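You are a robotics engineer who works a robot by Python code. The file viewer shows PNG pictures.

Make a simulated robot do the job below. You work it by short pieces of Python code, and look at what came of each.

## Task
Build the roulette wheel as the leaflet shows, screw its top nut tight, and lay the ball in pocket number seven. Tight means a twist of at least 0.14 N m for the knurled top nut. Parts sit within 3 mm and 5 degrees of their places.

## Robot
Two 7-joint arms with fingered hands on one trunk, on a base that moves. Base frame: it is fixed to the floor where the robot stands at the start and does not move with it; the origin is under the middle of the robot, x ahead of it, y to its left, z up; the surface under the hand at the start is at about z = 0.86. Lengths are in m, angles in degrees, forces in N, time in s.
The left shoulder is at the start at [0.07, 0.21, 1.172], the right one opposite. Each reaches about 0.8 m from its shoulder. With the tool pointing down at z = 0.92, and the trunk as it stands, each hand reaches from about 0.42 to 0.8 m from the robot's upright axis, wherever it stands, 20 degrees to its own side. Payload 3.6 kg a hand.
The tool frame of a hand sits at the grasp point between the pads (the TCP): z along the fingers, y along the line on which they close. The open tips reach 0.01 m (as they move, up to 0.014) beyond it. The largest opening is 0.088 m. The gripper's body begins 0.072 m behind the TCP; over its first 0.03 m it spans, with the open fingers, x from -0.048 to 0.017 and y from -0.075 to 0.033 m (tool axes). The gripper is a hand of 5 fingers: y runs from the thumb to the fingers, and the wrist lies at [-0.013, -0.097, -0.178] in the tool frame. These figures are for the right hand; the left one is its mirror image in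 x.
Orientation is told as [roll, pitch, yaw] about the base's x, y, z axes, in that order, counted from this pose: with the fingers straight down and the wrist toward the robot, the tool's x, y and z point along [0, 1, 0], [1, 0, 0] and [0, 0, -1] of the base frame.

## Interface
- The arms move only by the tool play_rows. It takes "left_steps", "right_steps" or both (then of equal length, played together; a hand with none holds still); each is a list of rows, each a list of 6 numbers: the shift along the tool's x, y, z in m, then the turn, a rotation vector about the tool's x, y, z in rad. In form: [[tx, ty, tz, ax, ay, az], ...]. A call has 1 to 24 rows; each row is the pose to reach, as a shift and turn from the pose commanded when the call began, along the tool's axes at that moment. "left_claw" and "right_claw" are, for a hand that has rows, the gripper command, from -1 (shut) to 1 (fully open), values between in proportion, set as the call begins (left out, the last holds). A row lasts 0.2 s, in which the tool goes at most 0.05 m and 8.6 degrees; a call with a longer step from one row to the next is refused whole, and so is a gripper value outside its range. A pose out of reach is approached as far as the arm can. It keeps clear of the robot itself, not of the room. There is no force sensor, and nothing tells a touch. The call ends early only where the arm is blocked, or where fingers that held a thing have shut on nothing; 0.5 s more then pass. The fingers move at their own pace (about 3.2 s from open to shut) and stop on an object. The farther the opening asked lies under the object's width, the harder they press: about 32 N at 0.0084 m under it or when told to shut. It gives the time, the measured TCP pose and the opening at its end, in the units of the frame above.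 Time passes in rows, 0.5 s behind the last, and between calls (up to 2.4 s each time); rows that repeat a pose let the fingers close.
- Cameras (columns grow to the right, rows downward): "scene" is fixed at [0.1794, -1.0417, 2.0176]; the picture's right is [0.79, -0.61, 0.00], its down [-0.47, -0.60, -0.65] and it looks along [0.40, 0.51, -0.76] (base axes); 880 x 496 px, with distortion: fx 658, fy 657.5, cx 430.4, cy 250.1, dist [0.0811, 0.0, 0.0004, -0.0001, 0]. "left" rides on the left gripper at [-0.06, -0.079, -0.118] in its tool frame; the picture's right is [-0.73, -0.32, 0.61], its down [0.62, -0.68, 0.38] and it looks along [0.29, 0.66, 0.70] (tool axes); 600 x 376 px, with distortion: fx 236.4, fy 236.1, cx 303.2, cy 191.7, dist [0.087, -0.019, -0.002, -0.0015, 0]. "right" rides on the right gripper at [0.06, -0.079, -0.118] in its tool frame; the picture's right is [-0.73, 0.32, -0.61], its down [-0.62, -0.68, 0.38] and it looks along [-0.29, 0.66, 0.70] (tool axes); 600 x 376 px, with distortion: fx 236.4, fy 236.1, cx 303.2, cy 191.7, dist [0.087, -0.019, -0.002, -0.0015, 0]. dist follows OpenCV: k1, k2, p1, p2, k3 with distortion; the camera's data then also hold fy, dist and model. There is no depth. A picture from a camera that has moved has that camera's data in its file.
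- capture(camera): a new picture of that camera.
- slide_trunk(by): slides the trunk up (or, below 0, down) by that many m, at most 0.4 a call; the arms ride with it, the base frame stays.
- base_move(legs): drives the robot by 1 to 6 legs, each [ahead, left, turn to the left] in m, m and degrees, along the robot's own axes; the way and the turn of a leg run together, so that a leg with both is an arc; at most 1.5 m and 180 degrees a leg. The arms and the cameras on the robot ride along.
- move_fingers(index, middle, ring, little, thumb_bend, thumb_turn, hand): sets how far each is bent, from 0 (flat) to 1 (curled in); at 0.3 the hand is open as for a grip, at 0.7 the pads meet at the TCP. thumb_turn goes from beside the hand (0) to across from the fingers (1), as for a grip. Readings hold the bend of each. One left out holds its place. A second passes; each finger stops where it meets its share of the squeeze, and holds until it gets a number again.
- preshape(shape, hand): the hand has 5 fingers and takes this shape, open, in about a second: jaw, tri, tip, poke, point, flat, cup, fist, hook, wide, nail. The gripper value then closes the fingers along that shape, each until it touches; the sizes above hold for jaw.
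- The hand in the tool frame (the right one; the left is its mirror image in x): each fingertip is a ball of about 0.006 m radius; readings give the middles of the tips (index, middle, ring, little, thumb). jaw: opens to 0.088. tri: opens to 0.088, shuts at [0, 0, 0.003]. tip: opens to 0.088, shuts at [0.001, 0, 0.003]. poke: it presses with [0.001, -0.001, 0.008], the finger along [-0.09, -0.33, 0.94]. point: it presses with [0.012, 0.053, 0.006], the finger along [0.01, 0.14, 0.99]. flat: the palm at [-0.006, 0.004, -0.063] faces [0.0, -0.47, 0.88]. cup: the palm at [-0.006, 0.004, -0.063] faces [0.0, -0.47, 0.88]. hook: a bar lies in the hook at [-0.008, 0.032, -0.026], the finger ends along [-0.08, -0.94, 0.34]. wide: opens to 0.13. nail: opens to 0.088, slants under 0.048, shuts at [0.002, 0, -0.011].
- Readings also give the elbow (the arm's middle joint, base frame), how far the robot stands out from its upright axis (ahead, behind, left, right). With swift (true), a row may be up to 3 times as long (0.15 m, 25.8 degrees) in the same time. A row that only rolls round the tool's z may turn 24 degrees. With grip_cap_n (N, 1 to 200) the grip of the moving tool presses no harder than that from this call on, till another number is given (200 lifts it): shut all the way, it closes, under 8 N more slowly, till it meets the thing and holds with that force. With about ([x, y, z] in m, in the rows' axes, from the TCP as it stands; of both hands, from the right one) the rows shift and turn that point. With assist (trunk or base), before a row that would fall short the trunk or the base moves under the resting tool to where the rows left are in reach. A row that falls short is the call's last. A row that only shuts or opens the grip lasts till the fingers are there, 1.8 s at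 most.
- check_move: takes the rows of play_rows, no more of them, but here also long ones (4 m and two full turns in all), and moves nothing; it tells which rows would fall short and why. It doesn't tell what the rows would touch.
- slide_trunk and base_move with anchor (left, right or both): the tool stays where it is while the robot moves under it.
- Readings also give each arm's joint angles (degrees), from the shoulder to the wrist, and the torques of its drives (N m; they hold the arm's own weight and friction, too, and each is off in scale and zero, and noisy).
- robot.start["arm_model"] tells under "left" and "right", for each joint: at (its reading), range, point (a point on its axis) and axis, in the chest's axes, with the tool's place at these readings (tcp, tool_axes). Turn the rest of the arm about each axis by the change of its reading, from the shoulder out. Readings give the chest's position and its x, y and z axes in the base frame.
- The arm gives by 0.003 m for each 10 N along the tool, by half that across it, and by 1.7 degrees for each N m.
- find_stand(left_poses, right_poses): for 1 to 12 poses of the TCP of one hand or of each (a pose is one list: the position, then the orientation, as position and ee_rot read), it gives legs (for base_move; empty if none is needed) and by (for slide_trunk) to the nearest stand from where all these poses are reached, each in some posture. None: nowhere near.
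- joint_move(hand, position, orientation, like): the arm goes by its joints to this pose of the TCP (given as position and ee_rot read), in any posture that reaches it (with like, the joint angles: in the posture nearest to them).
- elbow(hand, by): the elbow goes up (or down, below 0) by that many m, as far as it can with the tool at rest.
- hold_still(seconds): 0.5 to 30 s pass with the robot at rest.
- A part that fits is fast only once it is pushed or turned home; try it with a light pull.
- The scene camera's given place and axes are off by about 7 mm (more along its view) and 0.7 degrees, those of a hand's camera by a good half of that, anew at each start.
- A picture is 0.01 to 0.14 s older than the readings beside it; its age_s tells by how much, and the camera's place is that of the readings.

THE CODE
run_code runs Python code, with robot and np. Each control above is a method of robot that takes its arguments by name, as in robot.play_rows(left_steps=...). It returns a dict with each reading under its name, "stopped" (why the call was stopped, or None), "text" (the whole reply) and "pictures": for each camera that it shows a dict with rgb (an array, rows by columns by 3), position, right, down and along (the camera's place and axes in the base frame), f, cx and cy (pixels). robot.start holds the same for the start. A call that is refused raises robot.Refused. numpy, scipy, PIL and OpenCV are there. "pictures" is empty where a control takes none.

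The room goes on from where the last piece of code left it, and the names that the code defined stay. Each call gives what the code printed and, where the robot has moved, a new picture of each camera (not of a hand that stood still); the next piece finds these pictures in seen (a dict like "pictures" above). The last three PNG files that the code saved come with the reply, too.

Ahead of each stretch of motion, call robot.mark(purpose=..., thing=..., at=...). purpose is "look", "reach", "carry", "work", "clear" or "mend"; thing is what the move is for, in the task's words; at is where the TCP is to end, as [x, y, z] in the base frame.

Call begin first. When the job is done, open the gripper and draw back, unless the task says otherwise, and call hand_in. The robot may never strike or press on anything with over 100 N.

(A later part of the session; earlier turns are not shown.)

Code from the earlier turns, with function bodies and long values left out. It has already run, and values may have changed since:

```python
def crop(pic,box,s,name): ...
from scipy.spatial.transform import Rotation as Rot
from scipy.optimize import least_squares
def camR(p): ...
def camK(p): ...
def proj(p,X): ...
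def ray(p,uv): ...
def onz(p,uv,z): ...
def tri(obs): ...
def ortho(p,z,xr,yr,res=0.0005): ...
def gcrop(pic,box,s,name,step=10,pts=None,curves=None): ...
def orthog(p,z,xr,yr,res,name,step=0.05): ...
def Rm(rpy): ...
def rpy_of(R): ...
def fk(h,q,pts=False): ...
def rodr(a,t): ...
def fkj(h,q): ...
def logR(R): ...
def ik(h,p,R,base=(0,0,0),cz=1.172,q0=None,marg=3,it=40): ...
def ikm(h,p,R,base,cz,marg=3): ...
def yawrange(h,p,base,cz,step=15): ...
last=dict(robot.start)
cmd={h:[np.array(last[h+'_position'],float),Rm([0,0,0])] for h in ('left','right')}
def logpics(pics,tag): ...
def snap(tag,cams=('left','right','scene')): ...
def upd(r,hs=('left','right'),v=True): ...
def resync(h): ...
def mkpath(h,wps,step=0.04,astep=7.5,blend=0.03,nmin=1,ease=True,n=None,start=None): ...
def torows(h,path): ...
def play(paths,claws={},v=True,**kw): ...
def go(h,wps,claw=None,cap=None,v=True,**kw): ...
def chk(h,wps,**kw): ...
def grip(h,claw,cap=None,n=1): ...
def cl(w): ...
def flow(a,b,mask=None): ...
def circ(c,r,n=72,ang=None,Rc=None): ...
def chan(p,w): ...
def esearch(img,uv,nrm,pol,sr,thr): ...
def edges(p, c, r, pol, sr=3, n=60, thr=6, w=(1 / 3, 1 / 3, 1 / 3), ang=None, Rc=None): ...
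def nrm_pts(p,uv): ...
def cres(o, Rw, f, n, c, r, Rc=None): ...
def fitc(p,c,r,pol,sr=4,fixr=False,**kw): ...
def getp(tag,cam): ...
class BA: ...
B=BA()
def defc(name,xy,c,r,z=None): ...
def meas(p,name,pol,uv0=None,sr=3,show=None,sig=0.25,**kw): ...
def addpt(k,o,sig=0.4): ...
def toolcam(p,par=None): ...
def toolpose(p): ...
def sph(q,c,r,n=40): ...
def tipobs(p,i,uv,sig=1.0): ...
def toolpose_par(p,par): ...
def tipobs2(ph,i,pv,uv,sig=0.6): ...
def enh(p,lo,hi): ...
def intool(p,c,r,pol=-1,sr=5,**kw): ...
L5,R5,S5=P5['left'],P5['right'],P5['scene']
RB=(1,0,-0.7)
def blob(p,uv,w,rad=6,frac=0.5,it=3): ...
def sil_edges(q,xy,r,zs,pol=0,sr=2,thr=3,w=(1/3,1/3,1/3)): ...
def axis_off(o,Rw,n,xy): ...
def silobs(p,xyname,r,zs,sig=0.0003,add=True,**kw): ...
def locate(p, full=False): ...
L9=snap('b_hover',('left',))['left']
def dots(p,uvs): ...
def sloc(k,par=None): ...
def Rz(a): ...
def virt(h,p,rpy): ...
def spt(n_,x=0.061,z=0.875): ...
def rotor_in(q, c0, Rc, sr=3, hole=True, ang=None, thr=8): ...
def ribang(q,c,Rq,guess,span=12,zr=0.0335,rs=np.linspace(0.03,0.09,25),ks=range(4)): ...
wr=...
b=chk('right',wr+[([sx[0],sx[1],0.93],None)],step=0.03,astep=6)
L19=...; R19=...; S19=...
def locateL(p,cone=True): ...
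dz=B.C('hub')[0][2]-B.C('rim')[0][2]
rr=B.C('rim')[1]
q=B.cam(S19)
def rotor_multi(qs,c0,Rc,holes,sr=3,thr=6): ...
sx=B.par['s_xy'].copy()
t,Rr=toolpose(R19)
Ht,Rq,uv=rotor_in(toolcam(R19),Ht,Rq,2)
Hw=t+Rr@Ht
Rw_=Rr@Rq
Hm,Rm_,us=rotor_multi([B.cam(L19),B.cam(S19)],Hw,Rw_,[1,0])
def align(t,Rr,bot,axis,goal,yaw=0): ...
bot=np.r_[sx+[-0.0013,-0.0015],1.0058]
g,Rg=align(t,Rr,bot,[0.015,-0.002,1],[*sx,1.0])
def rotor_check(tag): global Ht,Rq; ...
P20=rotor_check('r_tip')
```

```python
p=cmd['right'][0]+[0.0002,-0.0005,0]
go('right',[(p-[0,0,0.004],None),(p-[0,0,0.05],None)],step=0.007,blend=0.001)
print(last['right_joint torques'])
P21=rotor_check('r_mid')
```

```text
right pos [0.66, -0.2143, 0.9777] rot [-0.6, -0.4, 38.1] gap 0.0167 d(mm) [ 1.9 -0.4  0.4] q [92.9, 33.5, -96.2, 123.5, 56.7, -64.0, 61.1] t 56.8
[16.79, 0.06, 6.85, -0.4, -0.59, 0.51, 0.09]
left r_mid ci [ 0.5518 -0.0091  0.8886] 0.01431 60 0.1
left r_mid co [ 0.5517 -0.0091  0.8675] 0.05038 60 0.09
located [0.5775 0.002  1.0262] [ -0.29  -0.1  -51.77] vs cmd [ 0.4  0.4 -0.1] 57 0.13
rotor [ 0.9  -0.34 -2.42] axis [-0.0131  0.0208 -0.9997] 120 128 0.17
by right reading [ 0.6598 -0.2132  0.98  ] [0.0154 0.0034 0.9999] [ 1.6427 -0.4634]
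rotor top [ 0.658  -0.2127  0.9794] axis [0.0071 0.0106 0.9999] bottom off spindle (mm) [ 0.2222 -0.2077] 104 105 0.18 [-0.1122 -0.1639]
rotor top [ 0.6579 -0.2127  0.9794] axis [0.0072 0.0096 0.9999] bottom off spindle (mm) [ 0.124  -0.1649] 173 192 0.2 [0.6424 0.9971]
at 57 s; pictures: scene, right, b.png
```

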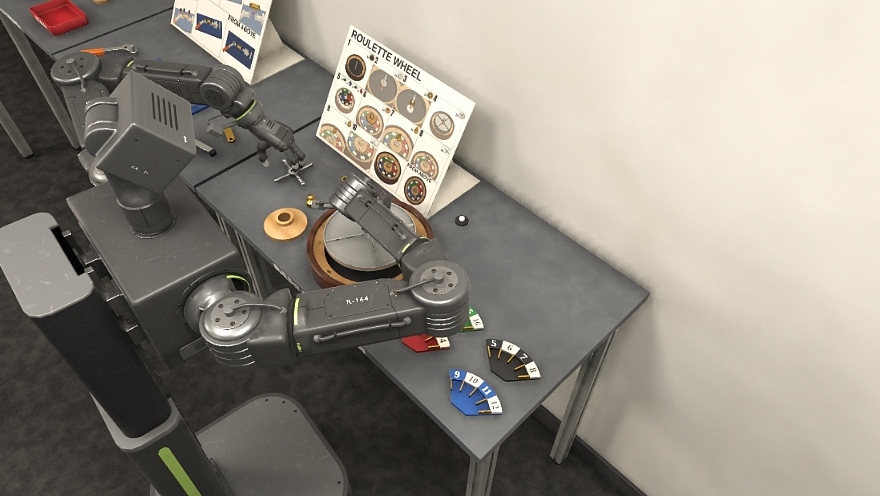

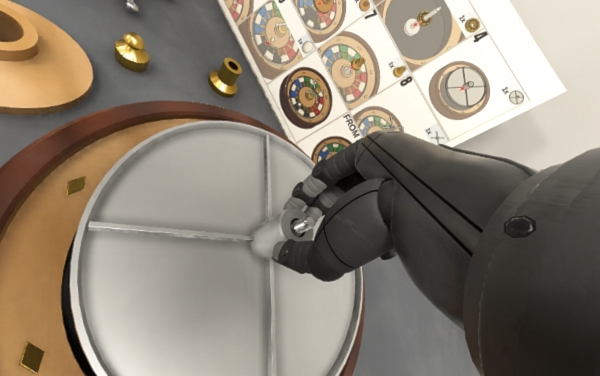

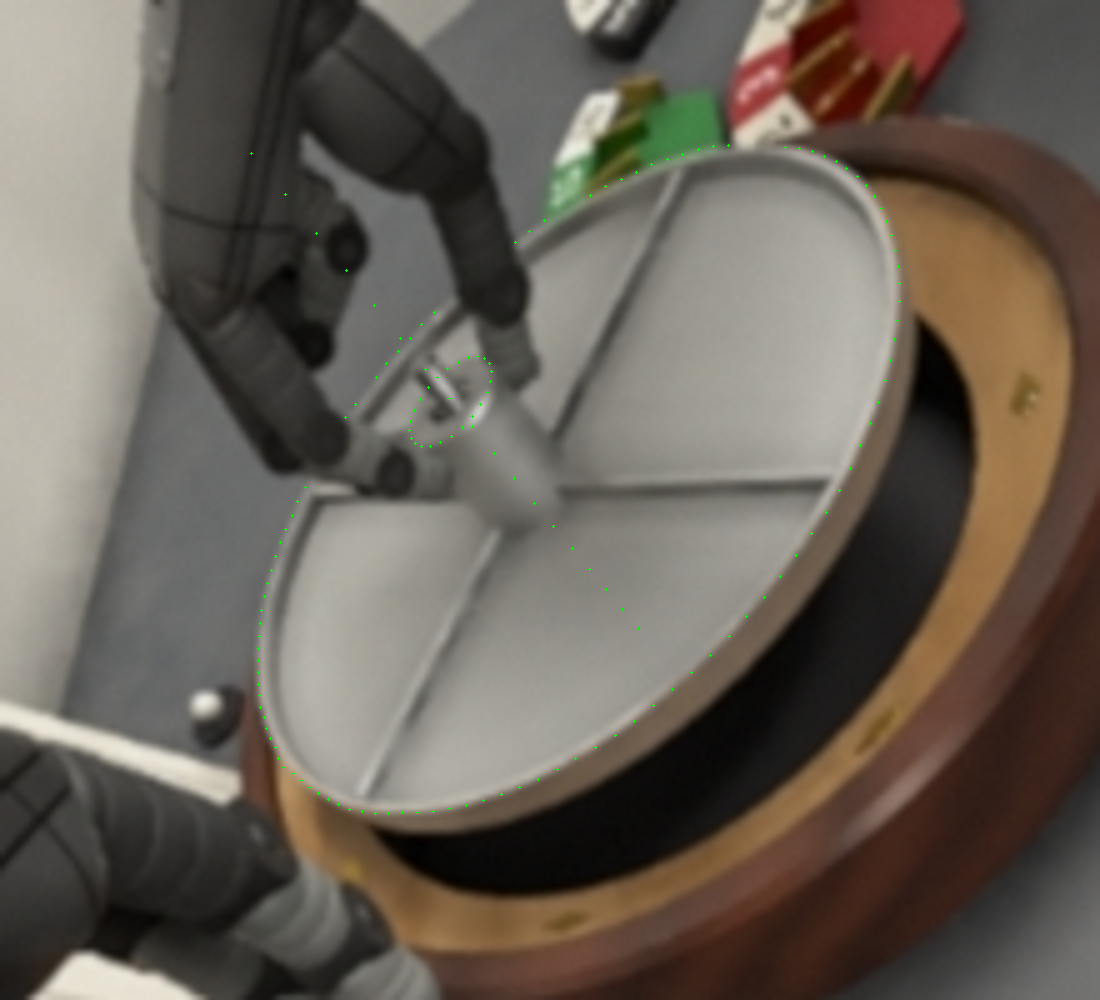

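```python
def chk2(h,wps):
    r=robot.check_move(**{h+'_steps':torows(h,[(np.array(p,float),Rm([0,0,y])) for p,y in wps])}); return r['text'].split('\n')[0]
def slot(D,z,x=0.061): return np.array([sx[0]+x*np.cos(np.radians(D)),sx[1]+x*np.sin(np.radians(D)),z])
def cyc(n_,flip,D,y0):
    th=np.degrees(B.par['p_'+n_][2]); yp=th+(-90 if flip else 90); yq=D+(-90 if flip else 90)
    a=spt(n_); b=slot(D,0.906)
    return [((a+slot(D,0))/2*[1,1,0]+[0,0,1.02],(y0+yp)/2),(a+[0,0,0.08],yp),(a,yp),(a+[0,0,0.1],yp),((a+b)/2*[1,1,0]+[0,0,1.0],(yp+yq)/2),(b+[0,0,0.08],yq),(b,yq),(b+[0,0,0.11],yq)],yq
for n_,fl,D in(('red',0,-67),('green',0,23),('black',1,203),('blue',1,113),('black',0,-67),('blue',0,23),('red',1,113),('green',1,113)):
    w,_=cyc(n_,fl,D,38); print(n_,fl,D,chk2('right',[([*sx,1.03],38)]+w))
```

```text
red 0 -67 every row is in reach
green 0 23 every row is in reach
black 1 203 every row is in reach
blue 1 113 right hand would fall short: row 3, 4, 5, 6 (row 3: joint 3, 6 at its end (1 is at the shoulder); short by 0.134 m and 33.0 degrees; another posture of the arm reaches the last pose; with assist the robot looks for a place from which the rows are in reach)
black 0 -67 every row is in reach
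blue 0 23 every row is in reach
red 1 113 every row is in reach
green 1 113 every row is in reach
at 57 s; pictures: scene
```

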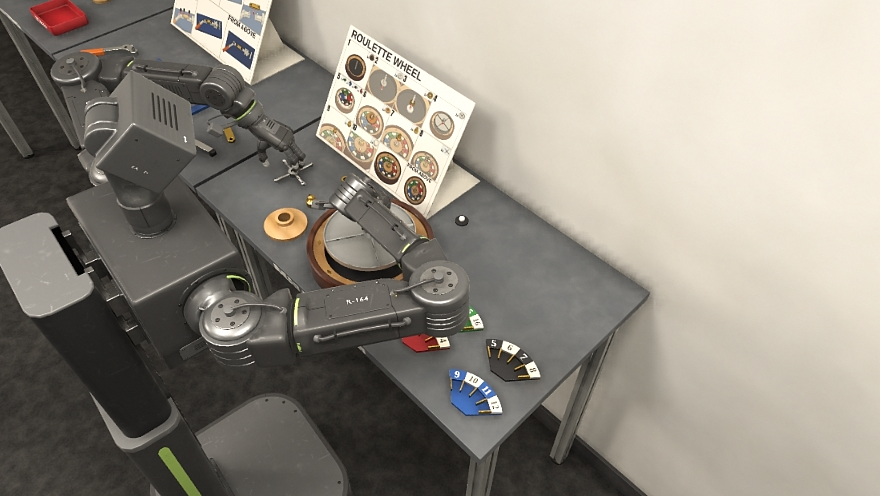

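```python
for D in(6,15):
  for n_,fl,dd in(('red',0,-90),('green',0,0),('black',1,180),('blue',1,90)):
    w,_=cyc(n_,fl,D+dd,38); print(D,n_,fl,chk2('right',[([*sx,1.03],38)]+w))
a=spt('blue'); yp=np.degrees(B.par['p_blue'][2])-90
for via in ([([0.72,-0.5,0.98],-40),([0.70,-0.6,0.92],yp)],[([0.66,-0.5,0.95],0),(a+[0,0,0.04],-40)]):
    print(chk2('right',[([*sx,1.03],38)]+via+[(a+[0,0,0.03],yp),(a,yp)]))
# leaflet, rectified
Lq=P21['right']; gcrop(P20['right'],(190,0,420,170),5,'a.png',step=0); gcrop(L9,(20,10,230,180),5.5,'b.png',step=0); gcrop(L5,(160,270,300,376),8,'c.png',step=0);
```

```text
6 red 0 every row is in reach
6 green 0 every row is in reach
6 black 1 every row is in reach
6 blue 1 right hand would fall short: row 3, 4, 5, 6 (row 3: joint 3, 6 at its end (1 is at the shoulder); short by 0.131 m and 32.0 degrees; another posture of the arm reaches the last pose; with assist the robot looks for a place from which the rows are in reach)
15 red 0 every row is in reach
15 green 0 every row is in reach
15 black 1 every row is in reach
15 blue 1 right hand would fall short: row 3, 4, 5, 6 (row 3: joint 3, 6 at its end (1 is at the shoulder); short by 0.132 m and 32.0 degrees; another posture of the arm reaches the last pose; with assist the robot looks for a place from which the rows are in reach)
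right hand would fall short: row 4, 5 (row 4: joint 3, 6 at its end (1 is at the shoulder); short by 0.076 m and 0.0 degrees; another posture of the arm reaches the last pose; with assist the robot looks for a place from which the rows are in reach)
right hand would fall short: row 4, 5 (row 4: joint 3, 6 at its end (1 is at the shoulder); short by 0.006 m and 28.0 degrees; another posture of the arm reaches the last pose; with assist the robot looks for a place from which the rows are in reach)
at 57 s; pictures: scene, a.png, b.png, c.png
```

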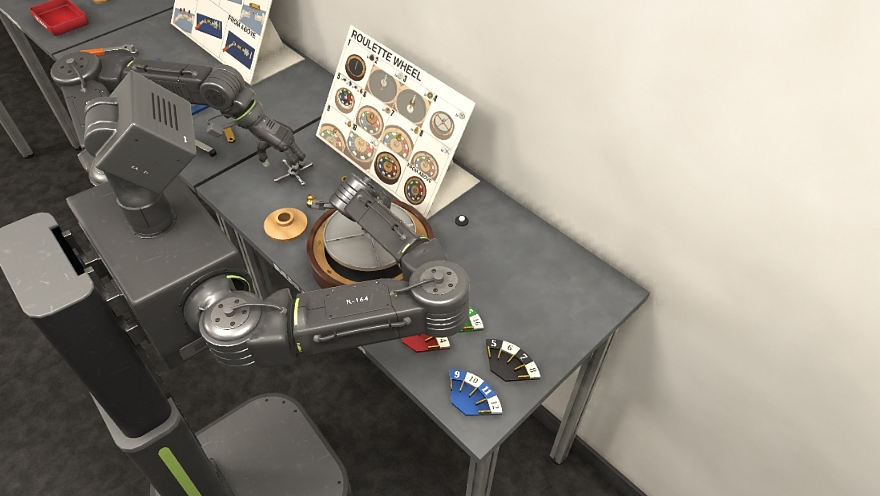

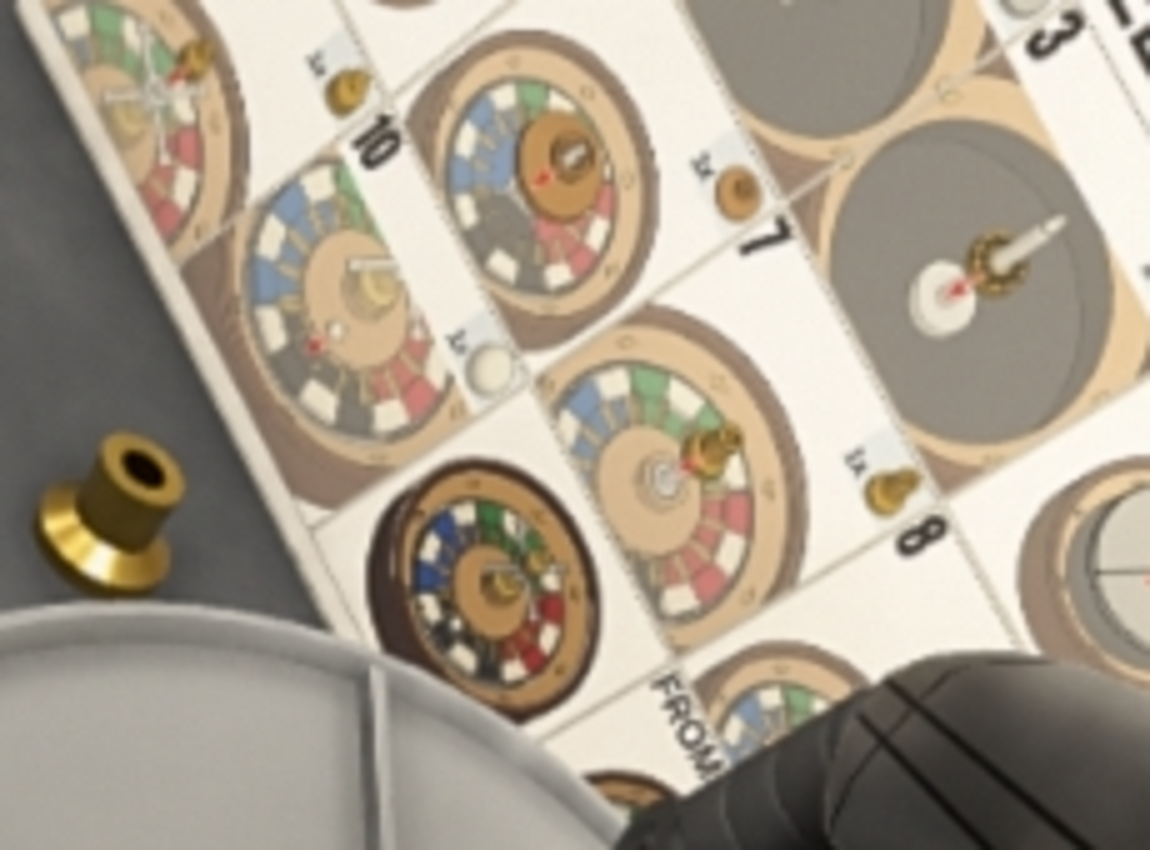

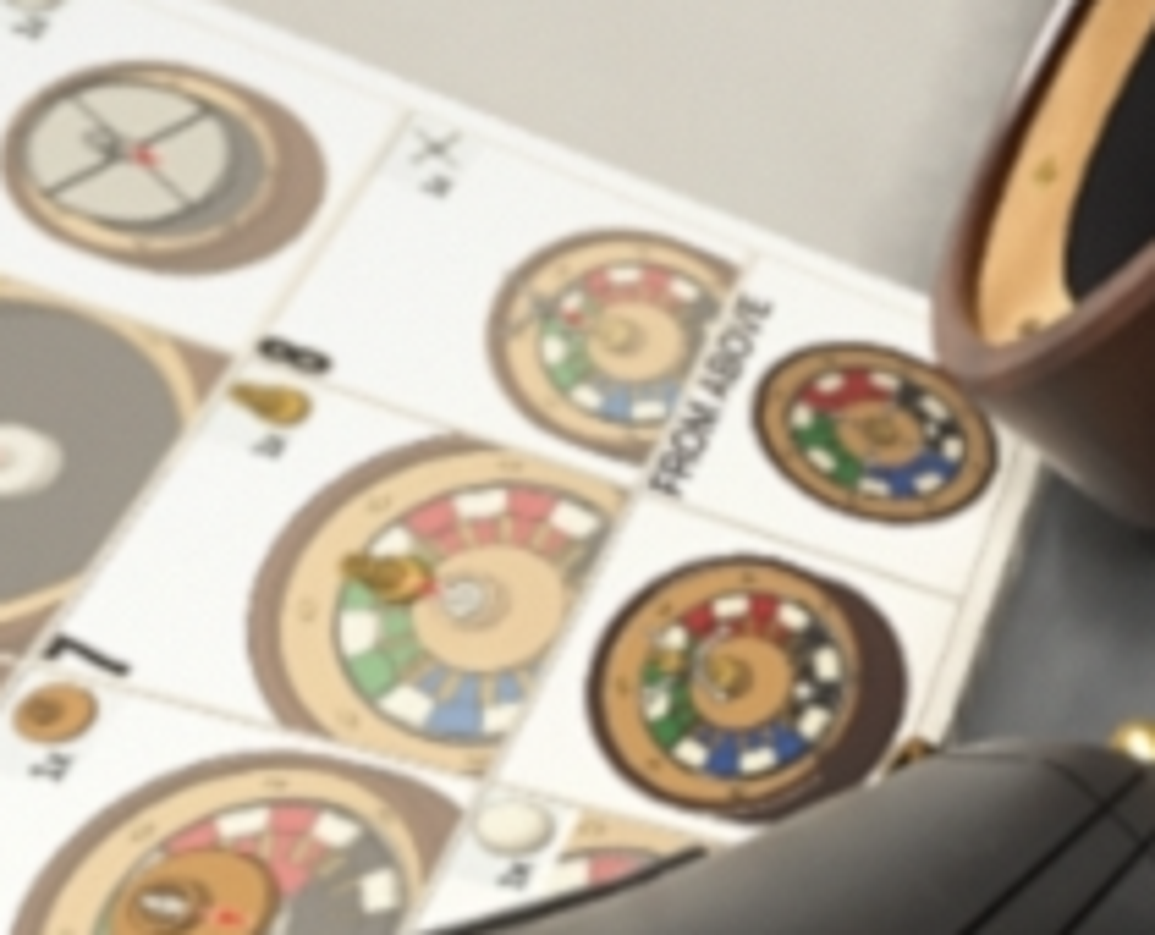

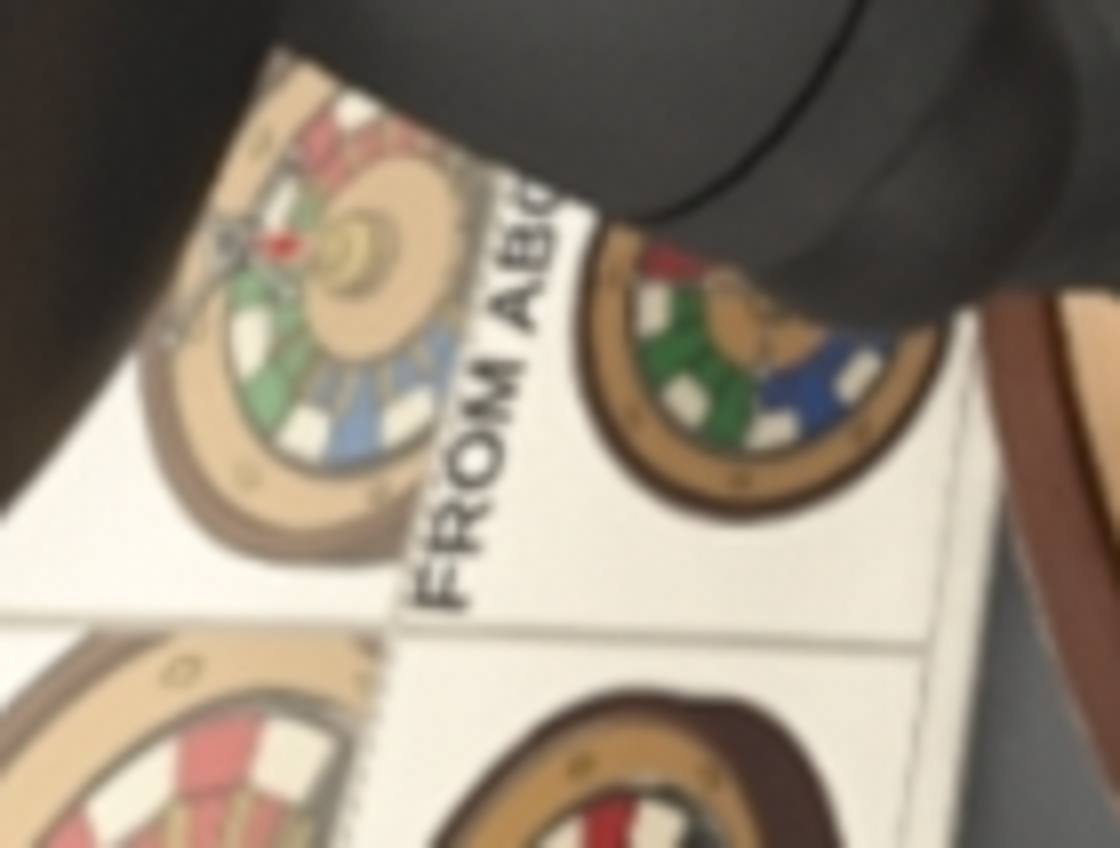

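```python
for D in(-8,6):
  for n_,fl,dd in(('green',0,-90),('blue',0,0),('black',1,90),('red',1,180),('black',0,0),('blue',0,-90),('green',1,180),('red',1,90)):
    w,_=cyc(n_,fl,D+dd,38); print(D,n_,fl,chk2('right',[([*sx,1.03],38)]+w)[:110])
print([np.degrees(np.arctan2(*(B.par['d%d'%i][:2]-sx)[::-1])).round(1)%45 for i in range(8)])
t,Rr=toolpose(P21['right']); print(ribang(B.cam(P21['right']),t+Rr@Ht,np.eye(3),68))
p,Rc_=cmd['right']
go('right',[(p+[-0.0002,0,-0.043],Rz(np.radians(-16))@Rc_)],step=0.006,astep=2.5)
print(last['right_joint torques'])
P22=rotor_check('r_dn')
```

```text
-8 green 0 every row is in reach
-8 blue 0 every row is in reach
-8 black 1 every row is in reach
-8 red 1 every row is in reach
-8 black 0 every row is in reach
-8 blue 0 every row is in reach
-8 green 1 every row is in reach
-8 red 1 every row is in reach
6 green 0 every row is in reach
6 blue 0 every row is in reach
6 black 1 every row is in reach
6 red 1 every row is in reach
6 black 0 every row is in reach
6 blue 0 every row is in reach
6 green 1 every row is in reach
6 red 1 every row is in reach
[np.float64(4.5), np.float64(4.799999999999997), np.float64(4.599999999999994), np.float64(4.699999999999989), np.float64(4.800000000000011), np.float64(4.799999999999997), np.float64(4.799999999999997), np.float64(4.7)]
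[(np.float64(67.8), np.float64(65.1)), (np.float64(67.2), np.float64(45.7)), (np.float64(68.3), np.float64(48.0)), (np.float64(73.8), np.float64(1.1))]
right pos [0.6592, -0.2137, 0.9343] rot [-0.6, -0.3, 22.3] gap 0.0168 d(mm) [ 1.3  0.2 -0. ] q [93.5, 27.5, -105.7, 123.2, 46.0, -70.1, 85.2] t 59.2
[17.83, 0.25, 6.83, -0.01, -0.59, 0.19, 0.03]
left r_dn ci [ 0.5519 -0.009   0.8886] 0.01431 60 0.1
left r_dn co [ 0.5517 -0.009   0.8675] 0.05039 60 0.09
located [0.5775 0.0019 1.0261] [ -0.29  -0.04 -51.74] vs cmd [ 0.5  0.3 -0.1] 88 0.2
rotor [ 1.23 -0.17 -2.28] axis [-0.0057  0.0203 -0.9998] 116 118 0.17
by right reading [ 0.6581 -0.2118  0.9374] [0.0108 0.0077 0.9999] [0.1422 0.772 ]
rotor top [ 0.658  -0.2127  0.9357] axis [0.0102 0.0147 0.9998] bottom off spindle (mm) [ 0.0596 -0.3959] 88 93 0.15 [ 0.0379 -0.1326]
rotor top [ 0.6579 -0.2125  0.9358] axis [0.0156 0.0123 0.9998] bottom off spindle (mm) [-0.3026 -0.1092] 128 143 0.19 [-1.0687  0.5058]
at 59 s; pictures: scene, right, b.png
```

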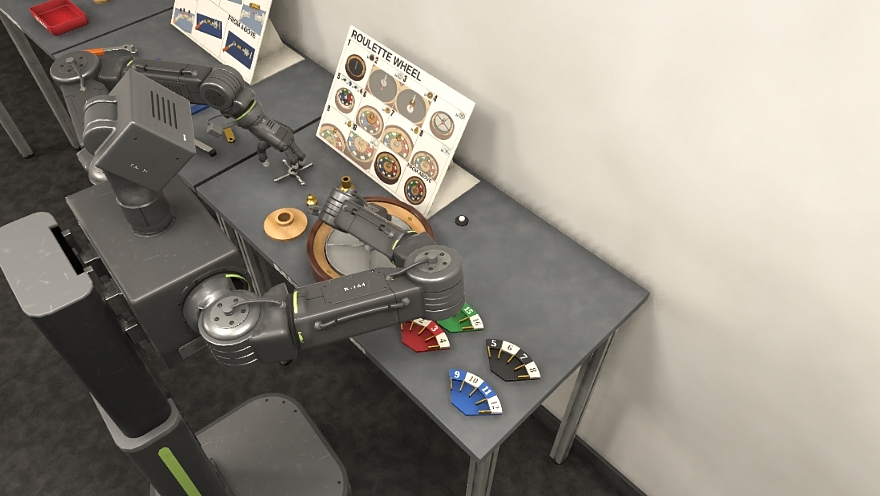

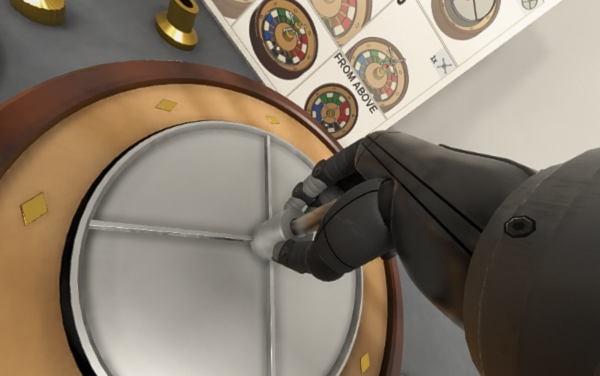

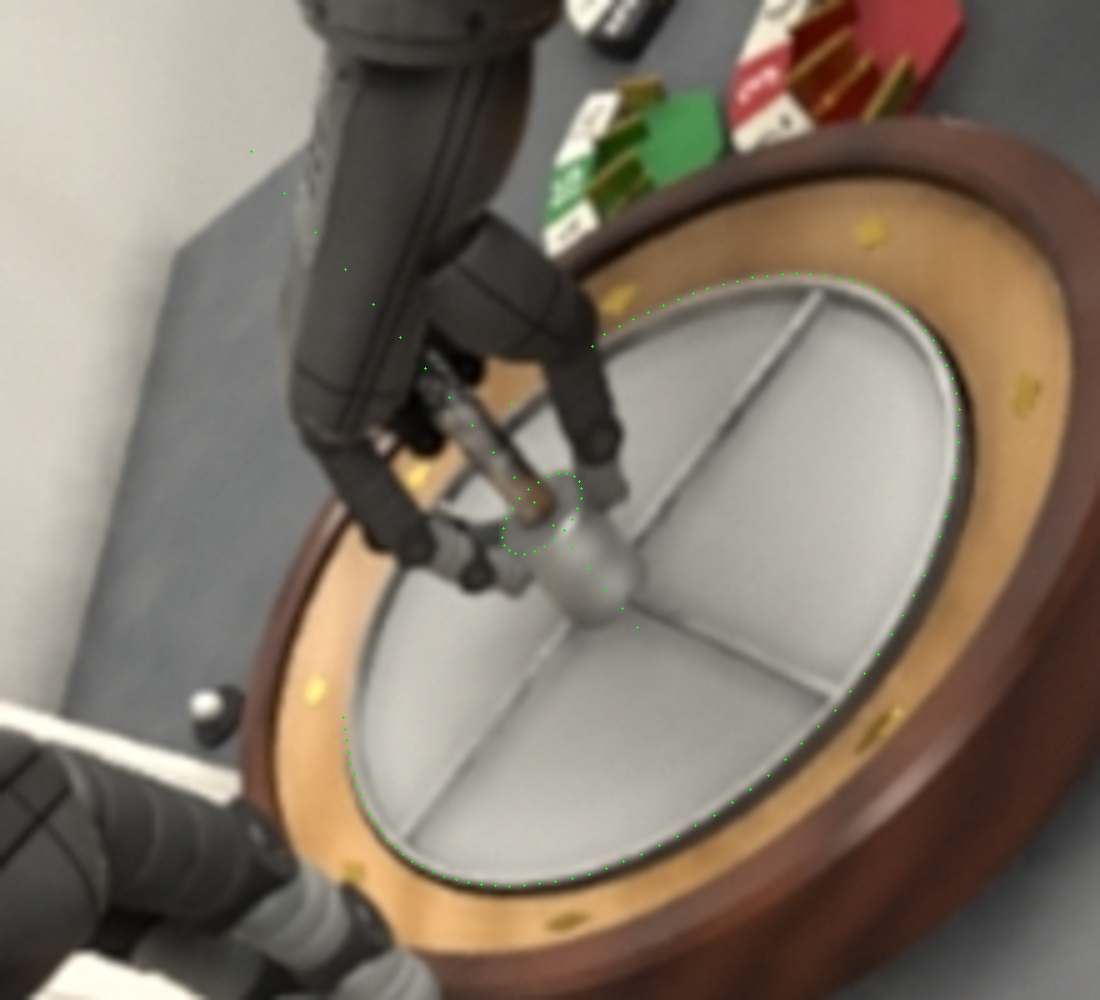

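```python
robot.mark(purpose='clear',thing='rotor',at=[0.658,-0.213,1.02])
grip('right',cl(0.038))
P23=rotor_check('r_rel'); R23=P23['right']; print(ribang(B.cam(P23['left']),np.r_[sx,0.931],np.eye(3),51),ribang(B.cam(R23),toolpose(R23)[0]+toolpose(R23)[1]@Ht,np.eye(3),51))
t,Rr=locate(R23); cmd['right']=[t,Rr]
a=spt('green'); yp=np.degrees(B.par['p_green'][2])+90
wr=[([t[0],t[1],1.035],None),([a[0],a[1]+0.02,0.99],[0,0,yp-8]),([a[0],a[1],0.925],[0,0,yp])]
b=chk('right',wr,blend=0.025)
if 'every row' in b['text']:
    robot.mark(purpose='reach',thing='green sector',at=a.round(3).tolist())
    go('right',wr,blend=0.025,astep=8)
    P24=snap('g_hover'); R24=P24['right']
    gcrop(R24,(170,150,380,350),5,'a.png',pts=proj(B.cam(R24),[np.r_[B.par['p_green'][:2],0]+Rz(B.par['p_green'][2])@sloc(k+str(i)) for k in 'OIF' for i in range(5)]))
```

```text
right pos [0.6599, -0.2132, 0.9337] rot [-0.6, -0.3, 22.3] gap 0.0377 d(mm) [ 2.   0.7 -0.6] q [93.4, 27.5, -105.6, 123.3, 46.0, -70.1, 85.2] t 61.1
left r_rel ci [ 0.5519 -0.0089  0.8886] 0.01432 60 0.1
left r_rel co [ 0.5518 -0.009   0.8675] 0.05038 60 0.1
located [0.5773 0.0019 1.0266] [ -0.31  -0.02 -51.74] vs cmd [0.3 0.3 0.3] 110 0.17
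Traceback (most recent call last):
  File "code51", line 4, in <module>
    P23=rotor_check('r_rel'); R23=P23['right']; print(ribang(B.cam(P23['left']),np.r_[sx,0.931],np.eye(3),51),ribang(B.cam(R23),toolpose(R23)[0]+toolpose(R23)[1]@Ht,np.eye(3),51))
  File "code46", line 13, in rotor_check
    locateL(Lp); Ht,Rq,uv=rotor_in(toolcam(Rp),Ht,Rq,3)
                          ~~~~~~~~^^^^^^^^^^^^^^^^^^^^^
  File "code41", line 12, in rotor_in
    n1,n2=nrm_pts(q,u1),nrm_pts(q,u2)
                        ~~~~~~~^^^^^^
  File "code11", line 30, in nrm_pts
    n=cv2.undistortPointsIter(np.array(uv,float).reshape(-1,1,2),camK(p),np.array(p['dist'],float),None,None,(3,100,1e-9)).reshape(-1,2)
      ~~~~~~~~~~~~~~~~~~~~~~~^^^^^^^^^^^^^^^^^^^^^^^^^^^^^^^^^^^^^^^^^^^^^^^^^^^^^^^^^^^^^^^^^^^^^^^^^^^^^^^^^^^^^^^^^^^^^
cv2.error: OpenCV(4.12.0) /io/opencv/modules/calib3d/src/undistort.dispatch.cpp:347: error: (-215:Assertion failed) CV_IS_MAT(_src) && CV_IS_MAT(_dst) && (_src->rows == 1 || _src->cols == 1) && (_dst->rows == 1 || _dst->cols == 1) && _src->cols + _src->rows - 1 == _dst->rows + _dst->cols - 1 && (CV_MAT_TYPE(_src->type) == CV_32FC2 || CV_MAT_TYPE(_src->type) == CV_64FC2) && (CV_MAT_TYPE(_dst->type) == CV_32FC2 || CV_MAT_TYPE(_dst->type) == CV_64FC2) in function 'cvUndistortPointsInternal'
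at 61 s; pictures: scene, right
```

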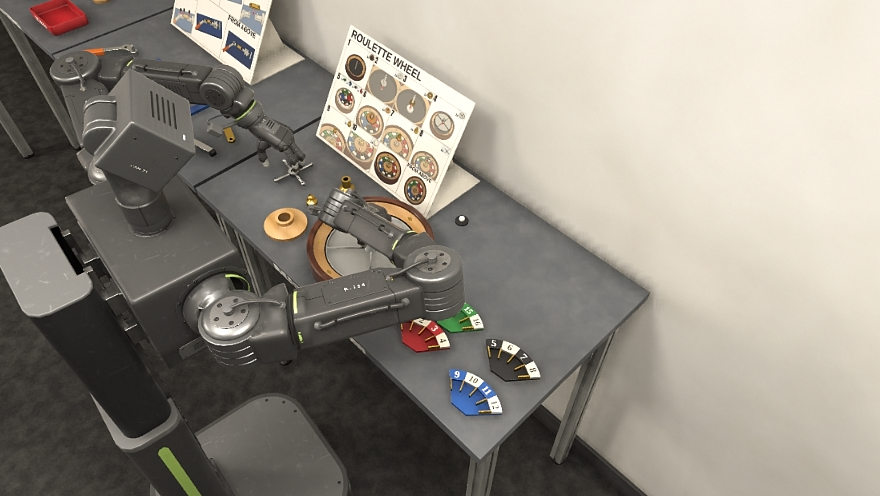

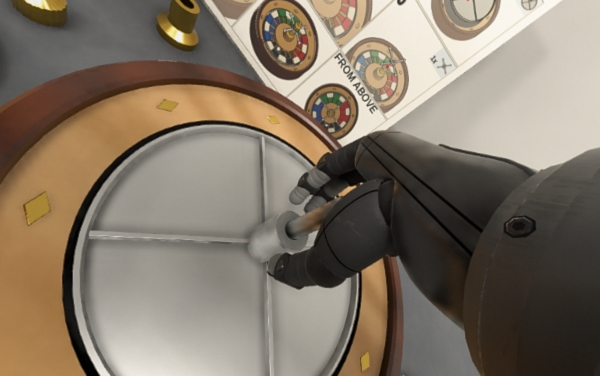

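```python
R23,L23,S23=[getp('r_rel',c) for c in('right','left','scene')]
t,Rr=locate(R23); cmd['right']=[t,Rr]
Hm,Rm_,us=rotor_multi([B.cam(R23),B.cam(L23)],np.r_[sx,0.931],np.eye(3),[0,0],sr=2)
print(ribang(B.cam(L23),Hm,np.eye(3),51),ribang(B.cam(R23),Hm,np.eye(3),51))
a=spt('green'); yp=np.degrees(B.par['p_green'][2])+90
wr=[([t[0],t[1],1.035],None),([a[0],a[1]+0.02,0.99],[0,0,yp-8]),([a[0],a[1],0.925],[0,0,yp])]
b=chk('right',wr,blend=0.025)
if 'every row' in b['text']:
    robot.mark(purpose='reach',thing='green sector',at=a.round(3).tolist())
    go('right',wr,blend=0.025,astep=8)
    P24=snap('g_hover'); R24=P24['right']
    gcrop(R24,(170,150,380,350),5,'a.png',pts=proj(B.cam(R24),[np.r_[B.par['p_green'][:2],0]+Rz(B.par['p_green'][2])@sloc(k+str(i)) for k in 'OIF' for i in range(5)]))
```

```text
located [ 0.6582 -0.2135  0.9337] [-0.54 -0.33 22.24] vs cmd [ 0.3  0.4 -0.6] 68 0.09
rotor top [ 0.6577 -0.2133  0.9303] axis [ 0.0023 -0.0023  1.    ] bottom off spindle (mm) [ 0.0923 -0.2566] 178 180 0.16 [-0.1574  0.0555]
[(np.float64(51.9), np.float64(9.8)), (np.float64(54.4), np.float64(25.0)), (np.float64(55.3), np.float64(12.9)), (np.float64(52.9), np.float64(24.3))] [(np.float64(53.0), np.float64(66.3)), (np.float64(53.2), np.float64(61.3)), (np.float64(54.1), np.float64(47.3)), (np.float64(43.8), np.float64(1.0))]
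every row is in reach
right fingertips at the last pose, as now bent (base frame): [[0.694, -0.431, 0.921], [0.708, -0.427, 0.922], [0.729, -0.453, 0.972], [0.739, -0.452, 0.977], [0.713, -0.478, 0.923]]
right pos [0.707, -0.4527, 0.9259] rot [-0.3, 0.0, 103.6] gap 0.0377 d(mm) [ 0.7 -0.5  0.9] q [88.5, 56.4, -99.9, 87.7, 126.9, -69.9, -82.5] t 65.1
at 65 s; pictures: scene, right, a.png
```

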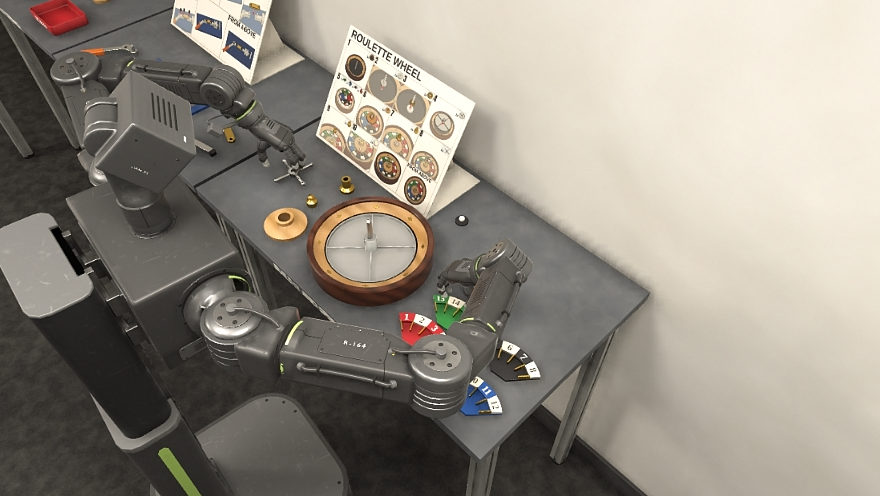

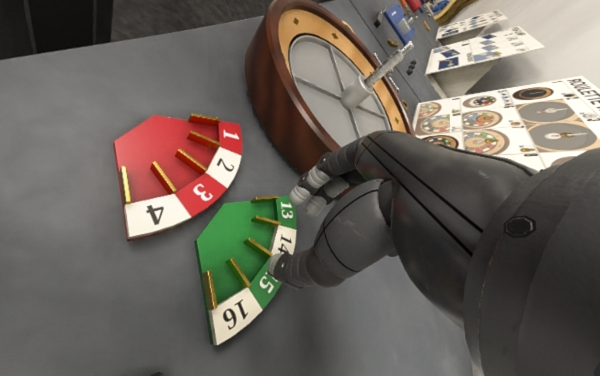

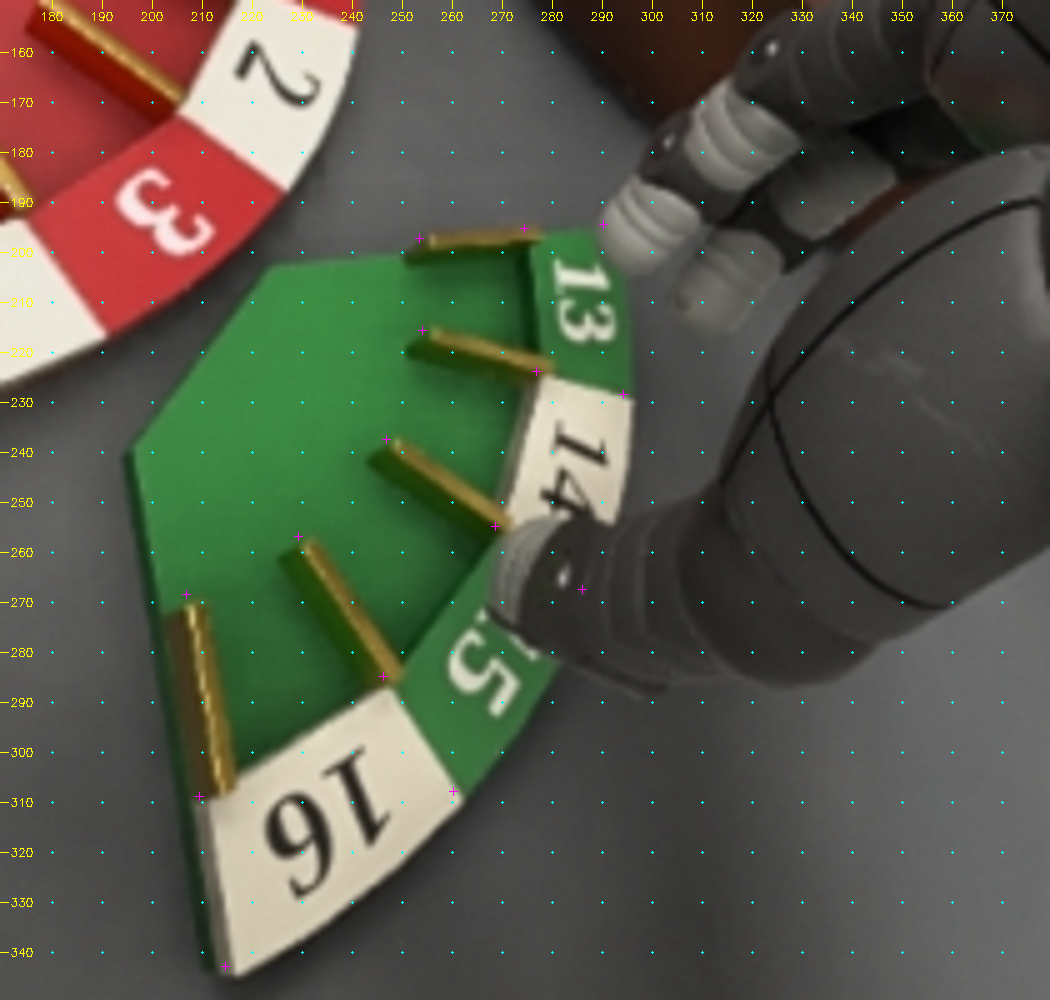

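```python
def sobs(p,n_,d,sig=0.5):
    for k,uv in d.items():
        B.points[n_+k]=lambda par,n_=n_,k=k:np.r_[par['p_'+n_][:2],0]+Rz(par['p_'+n_][2])@sloc(k,par)
        B.op(p,n_+k,uv,sig)
sobs(R24,'green',dict(O1=(296.2,229),O3=(262.2,309.3),O4=(216.3,344.5),I1=(278.3,224.8),I3=(247.5,286.3),I4=(211,310),F0=(255.2,197.7),F1=(255.7,216),F2=(248.3,238),F3=(231,258),F4=(207.8,270.5),P0=(224,202.7),P4=(196.2,239)))
gcrop(R24,(105,105,250,250),7,'a.png')
gcrop(R24,(320,30,430,120),8,'b.png');
```

```text
at 65 s; pictures: a.png, b.png
```

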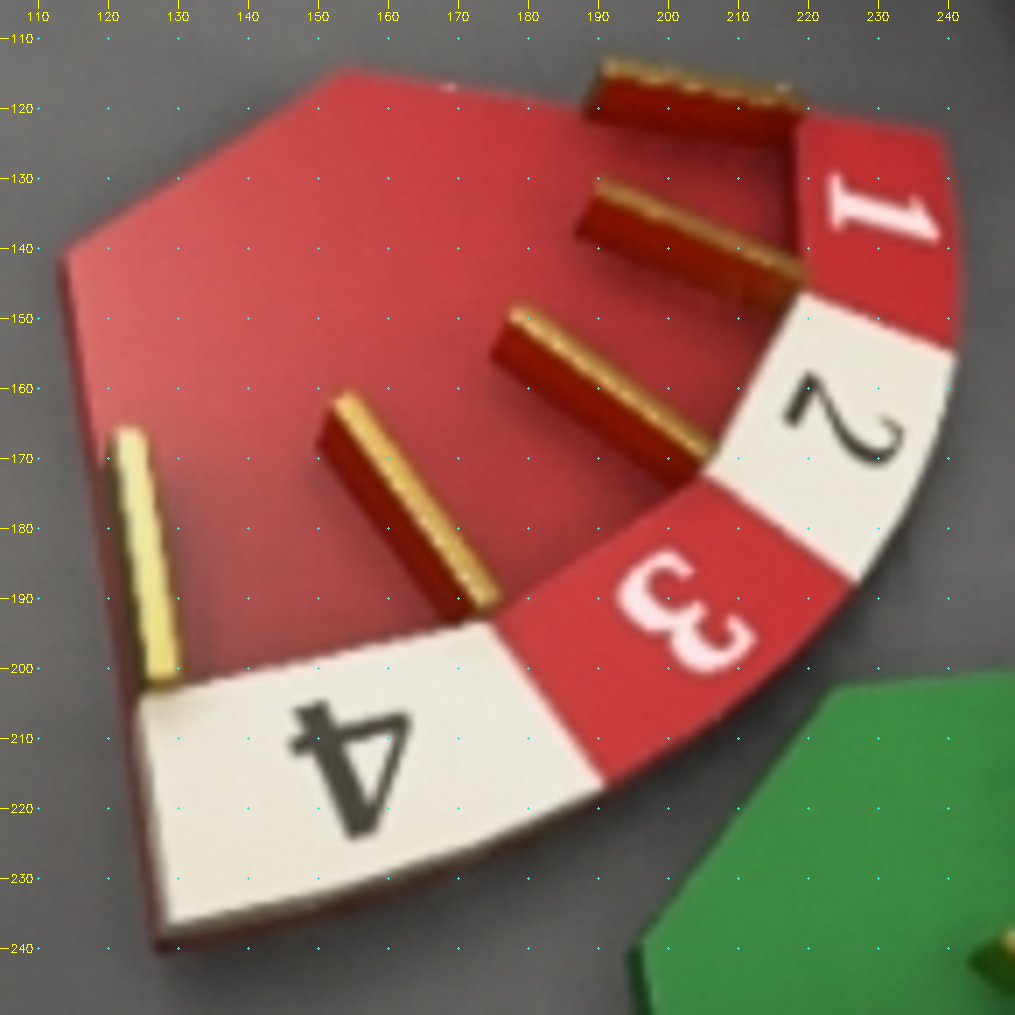

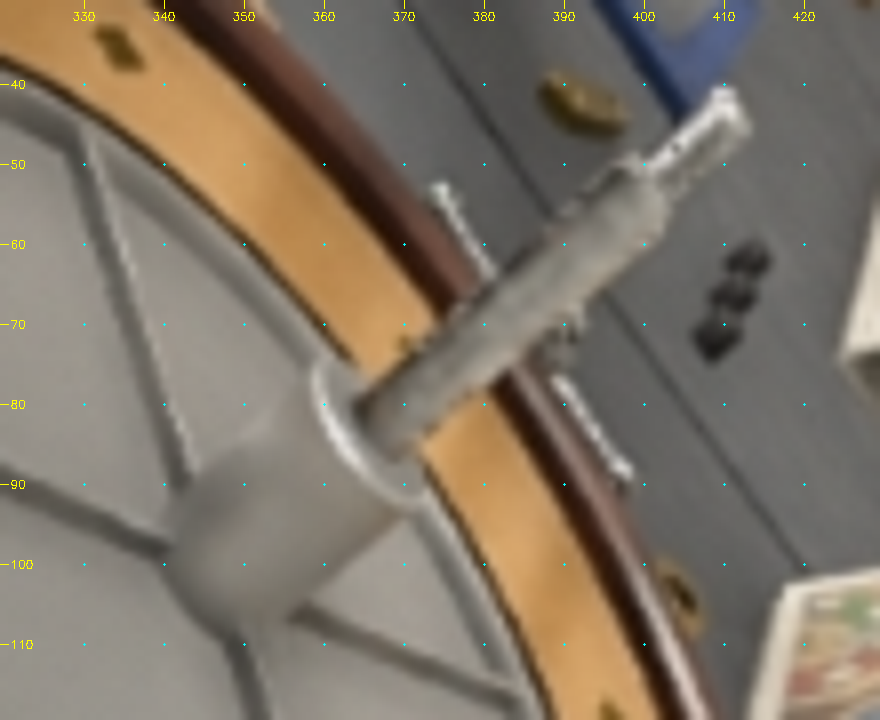

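```python
sobs(R24,'red',dict(O0=(239.7,123.5),O1=(241.3,155),O2=(227.3,188),O3=(191,217),O4=(128,237),I1=(219,146),I2=(205,172),I3=(174.3,193),I4=(124.6,204.3),F0=(190.7,114),F1=(189.6,131),F2=(177.7,149),F3=(153,161.2),F4=(122.8,165.7),P0=(154,114),P4=(113.6,140.8)),0.4)
B.op(R24,'sp_top',(411.8,43),0.5); meas(R24,'tri',1,sr=3,n=120,thr=12,w=RB)
B.solve(v=False); B.show(['m_r','q','p_','s_','sp']); sx=B.par['s_xy'].copy(); SP=B.X('sp_top')
q=B.cam(R24); v=B.par['p_red']
def tolocal(uv,z): return (onz(q,uv,z)-np.r_[v[:2],0])@Rz(v[2])
print('fret4 top',tolocal([(120.7,166),(125,165.5),(125.5,201.5),(130,201)],B.par['qz'][2]))
for z in(0.858,0.859,0.860): print('bottom corner',z,proj(q,np.r_[v[:2],0]+Rz(v[2])@np.r_[sloc('O4')[:2],z]))
for z in(0.863,0.864,0.865): print('fret foot',z,proj(q,np.r_[v[:2],0]+Rz(v[2])@np.r_[sloc('F2')[:2]+[0,-0.0015],z]))
```

```text
right g_hover tri [ 0.6591 -0.2077  0.9009] 0.1055 63 0.08
m_right [ 0.0008  0.0044 -0.0023 -0.0018  0.0055  0.0019] +- [0.5 0.4 0.7 1.4 1.4 1.4]
s_xy [ 0.6577 -0.2129] +- [0.5 0.4]
sp_top [ 0.6577 -0.213   0.9924] +- [0.5 0.4 0.7]
sp_base [ 0.6577 -0.2129  0.8724] +- [0.5 0.4 1.2]
qO0 [0.0695 0.0668] +- [0.5 0.2]
qO1 [0.0889 0.037 ] +- [0.5 0.1]
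qO2 [ 0.0964 -0.    ] +- [0.5 0. ]
qI0 [0.0553 0.0525] +- [0.5 0.2]
qI1 [0.0705 0.029 ] +- [0.5 0.1]
qI2 [ 0.0761 -0.    ] +- [0.5 0. ]
qF0 [0.0389 0.0342] +- [0.5 0.1]
qF1 [0.0477 0.0198] +- [0.5 0.1]
qF2 [ 0.0517 -0.    ] +- [0.5 0. ]
qP0 [0.0215 0.0185] +- [0.5 0.1]
qz [0.8713 0.8718 0.8749 0.8652] +- [0.7 0.7 0.7 0.7]
p_red [ 0.5628 -0.4607  0.253 ] +- [0.7 0.5 2.1]
p_green [ 0.6475 -0.467   0.2432] +- [0.7 0.5 2.6]
p_black [ 0.6624 -0.6183  0.2109] +- [0.9 0.8 4.5]
p_blue [ 0.5555 -0.6252  0.167 ] +- [0.9 0.8 4.4]
fret4 top [[ 0.0384 -0.0349  0.8749]
 [ 0.0395 -0.0331  0.8749]
 [ 0.055  -0.0517  0.8749]
 [ 0.0564 -0.0502  0.8749]]
bottom corner 0.858 [[125.4234 242.1291]]
bottom corner 0.859 [[125.6244 241.7486]]
bottom corner 0.86 [[125.8272 241.3646]]
fret foot 0.863 [[172.8266 157.5559]]
fret foot 0.864 [[173.1442 156.9428]]
fret foot 0.865 [[173.4641 156.3252]]
at 65 s; pictures: none, as the robot has not moved
```

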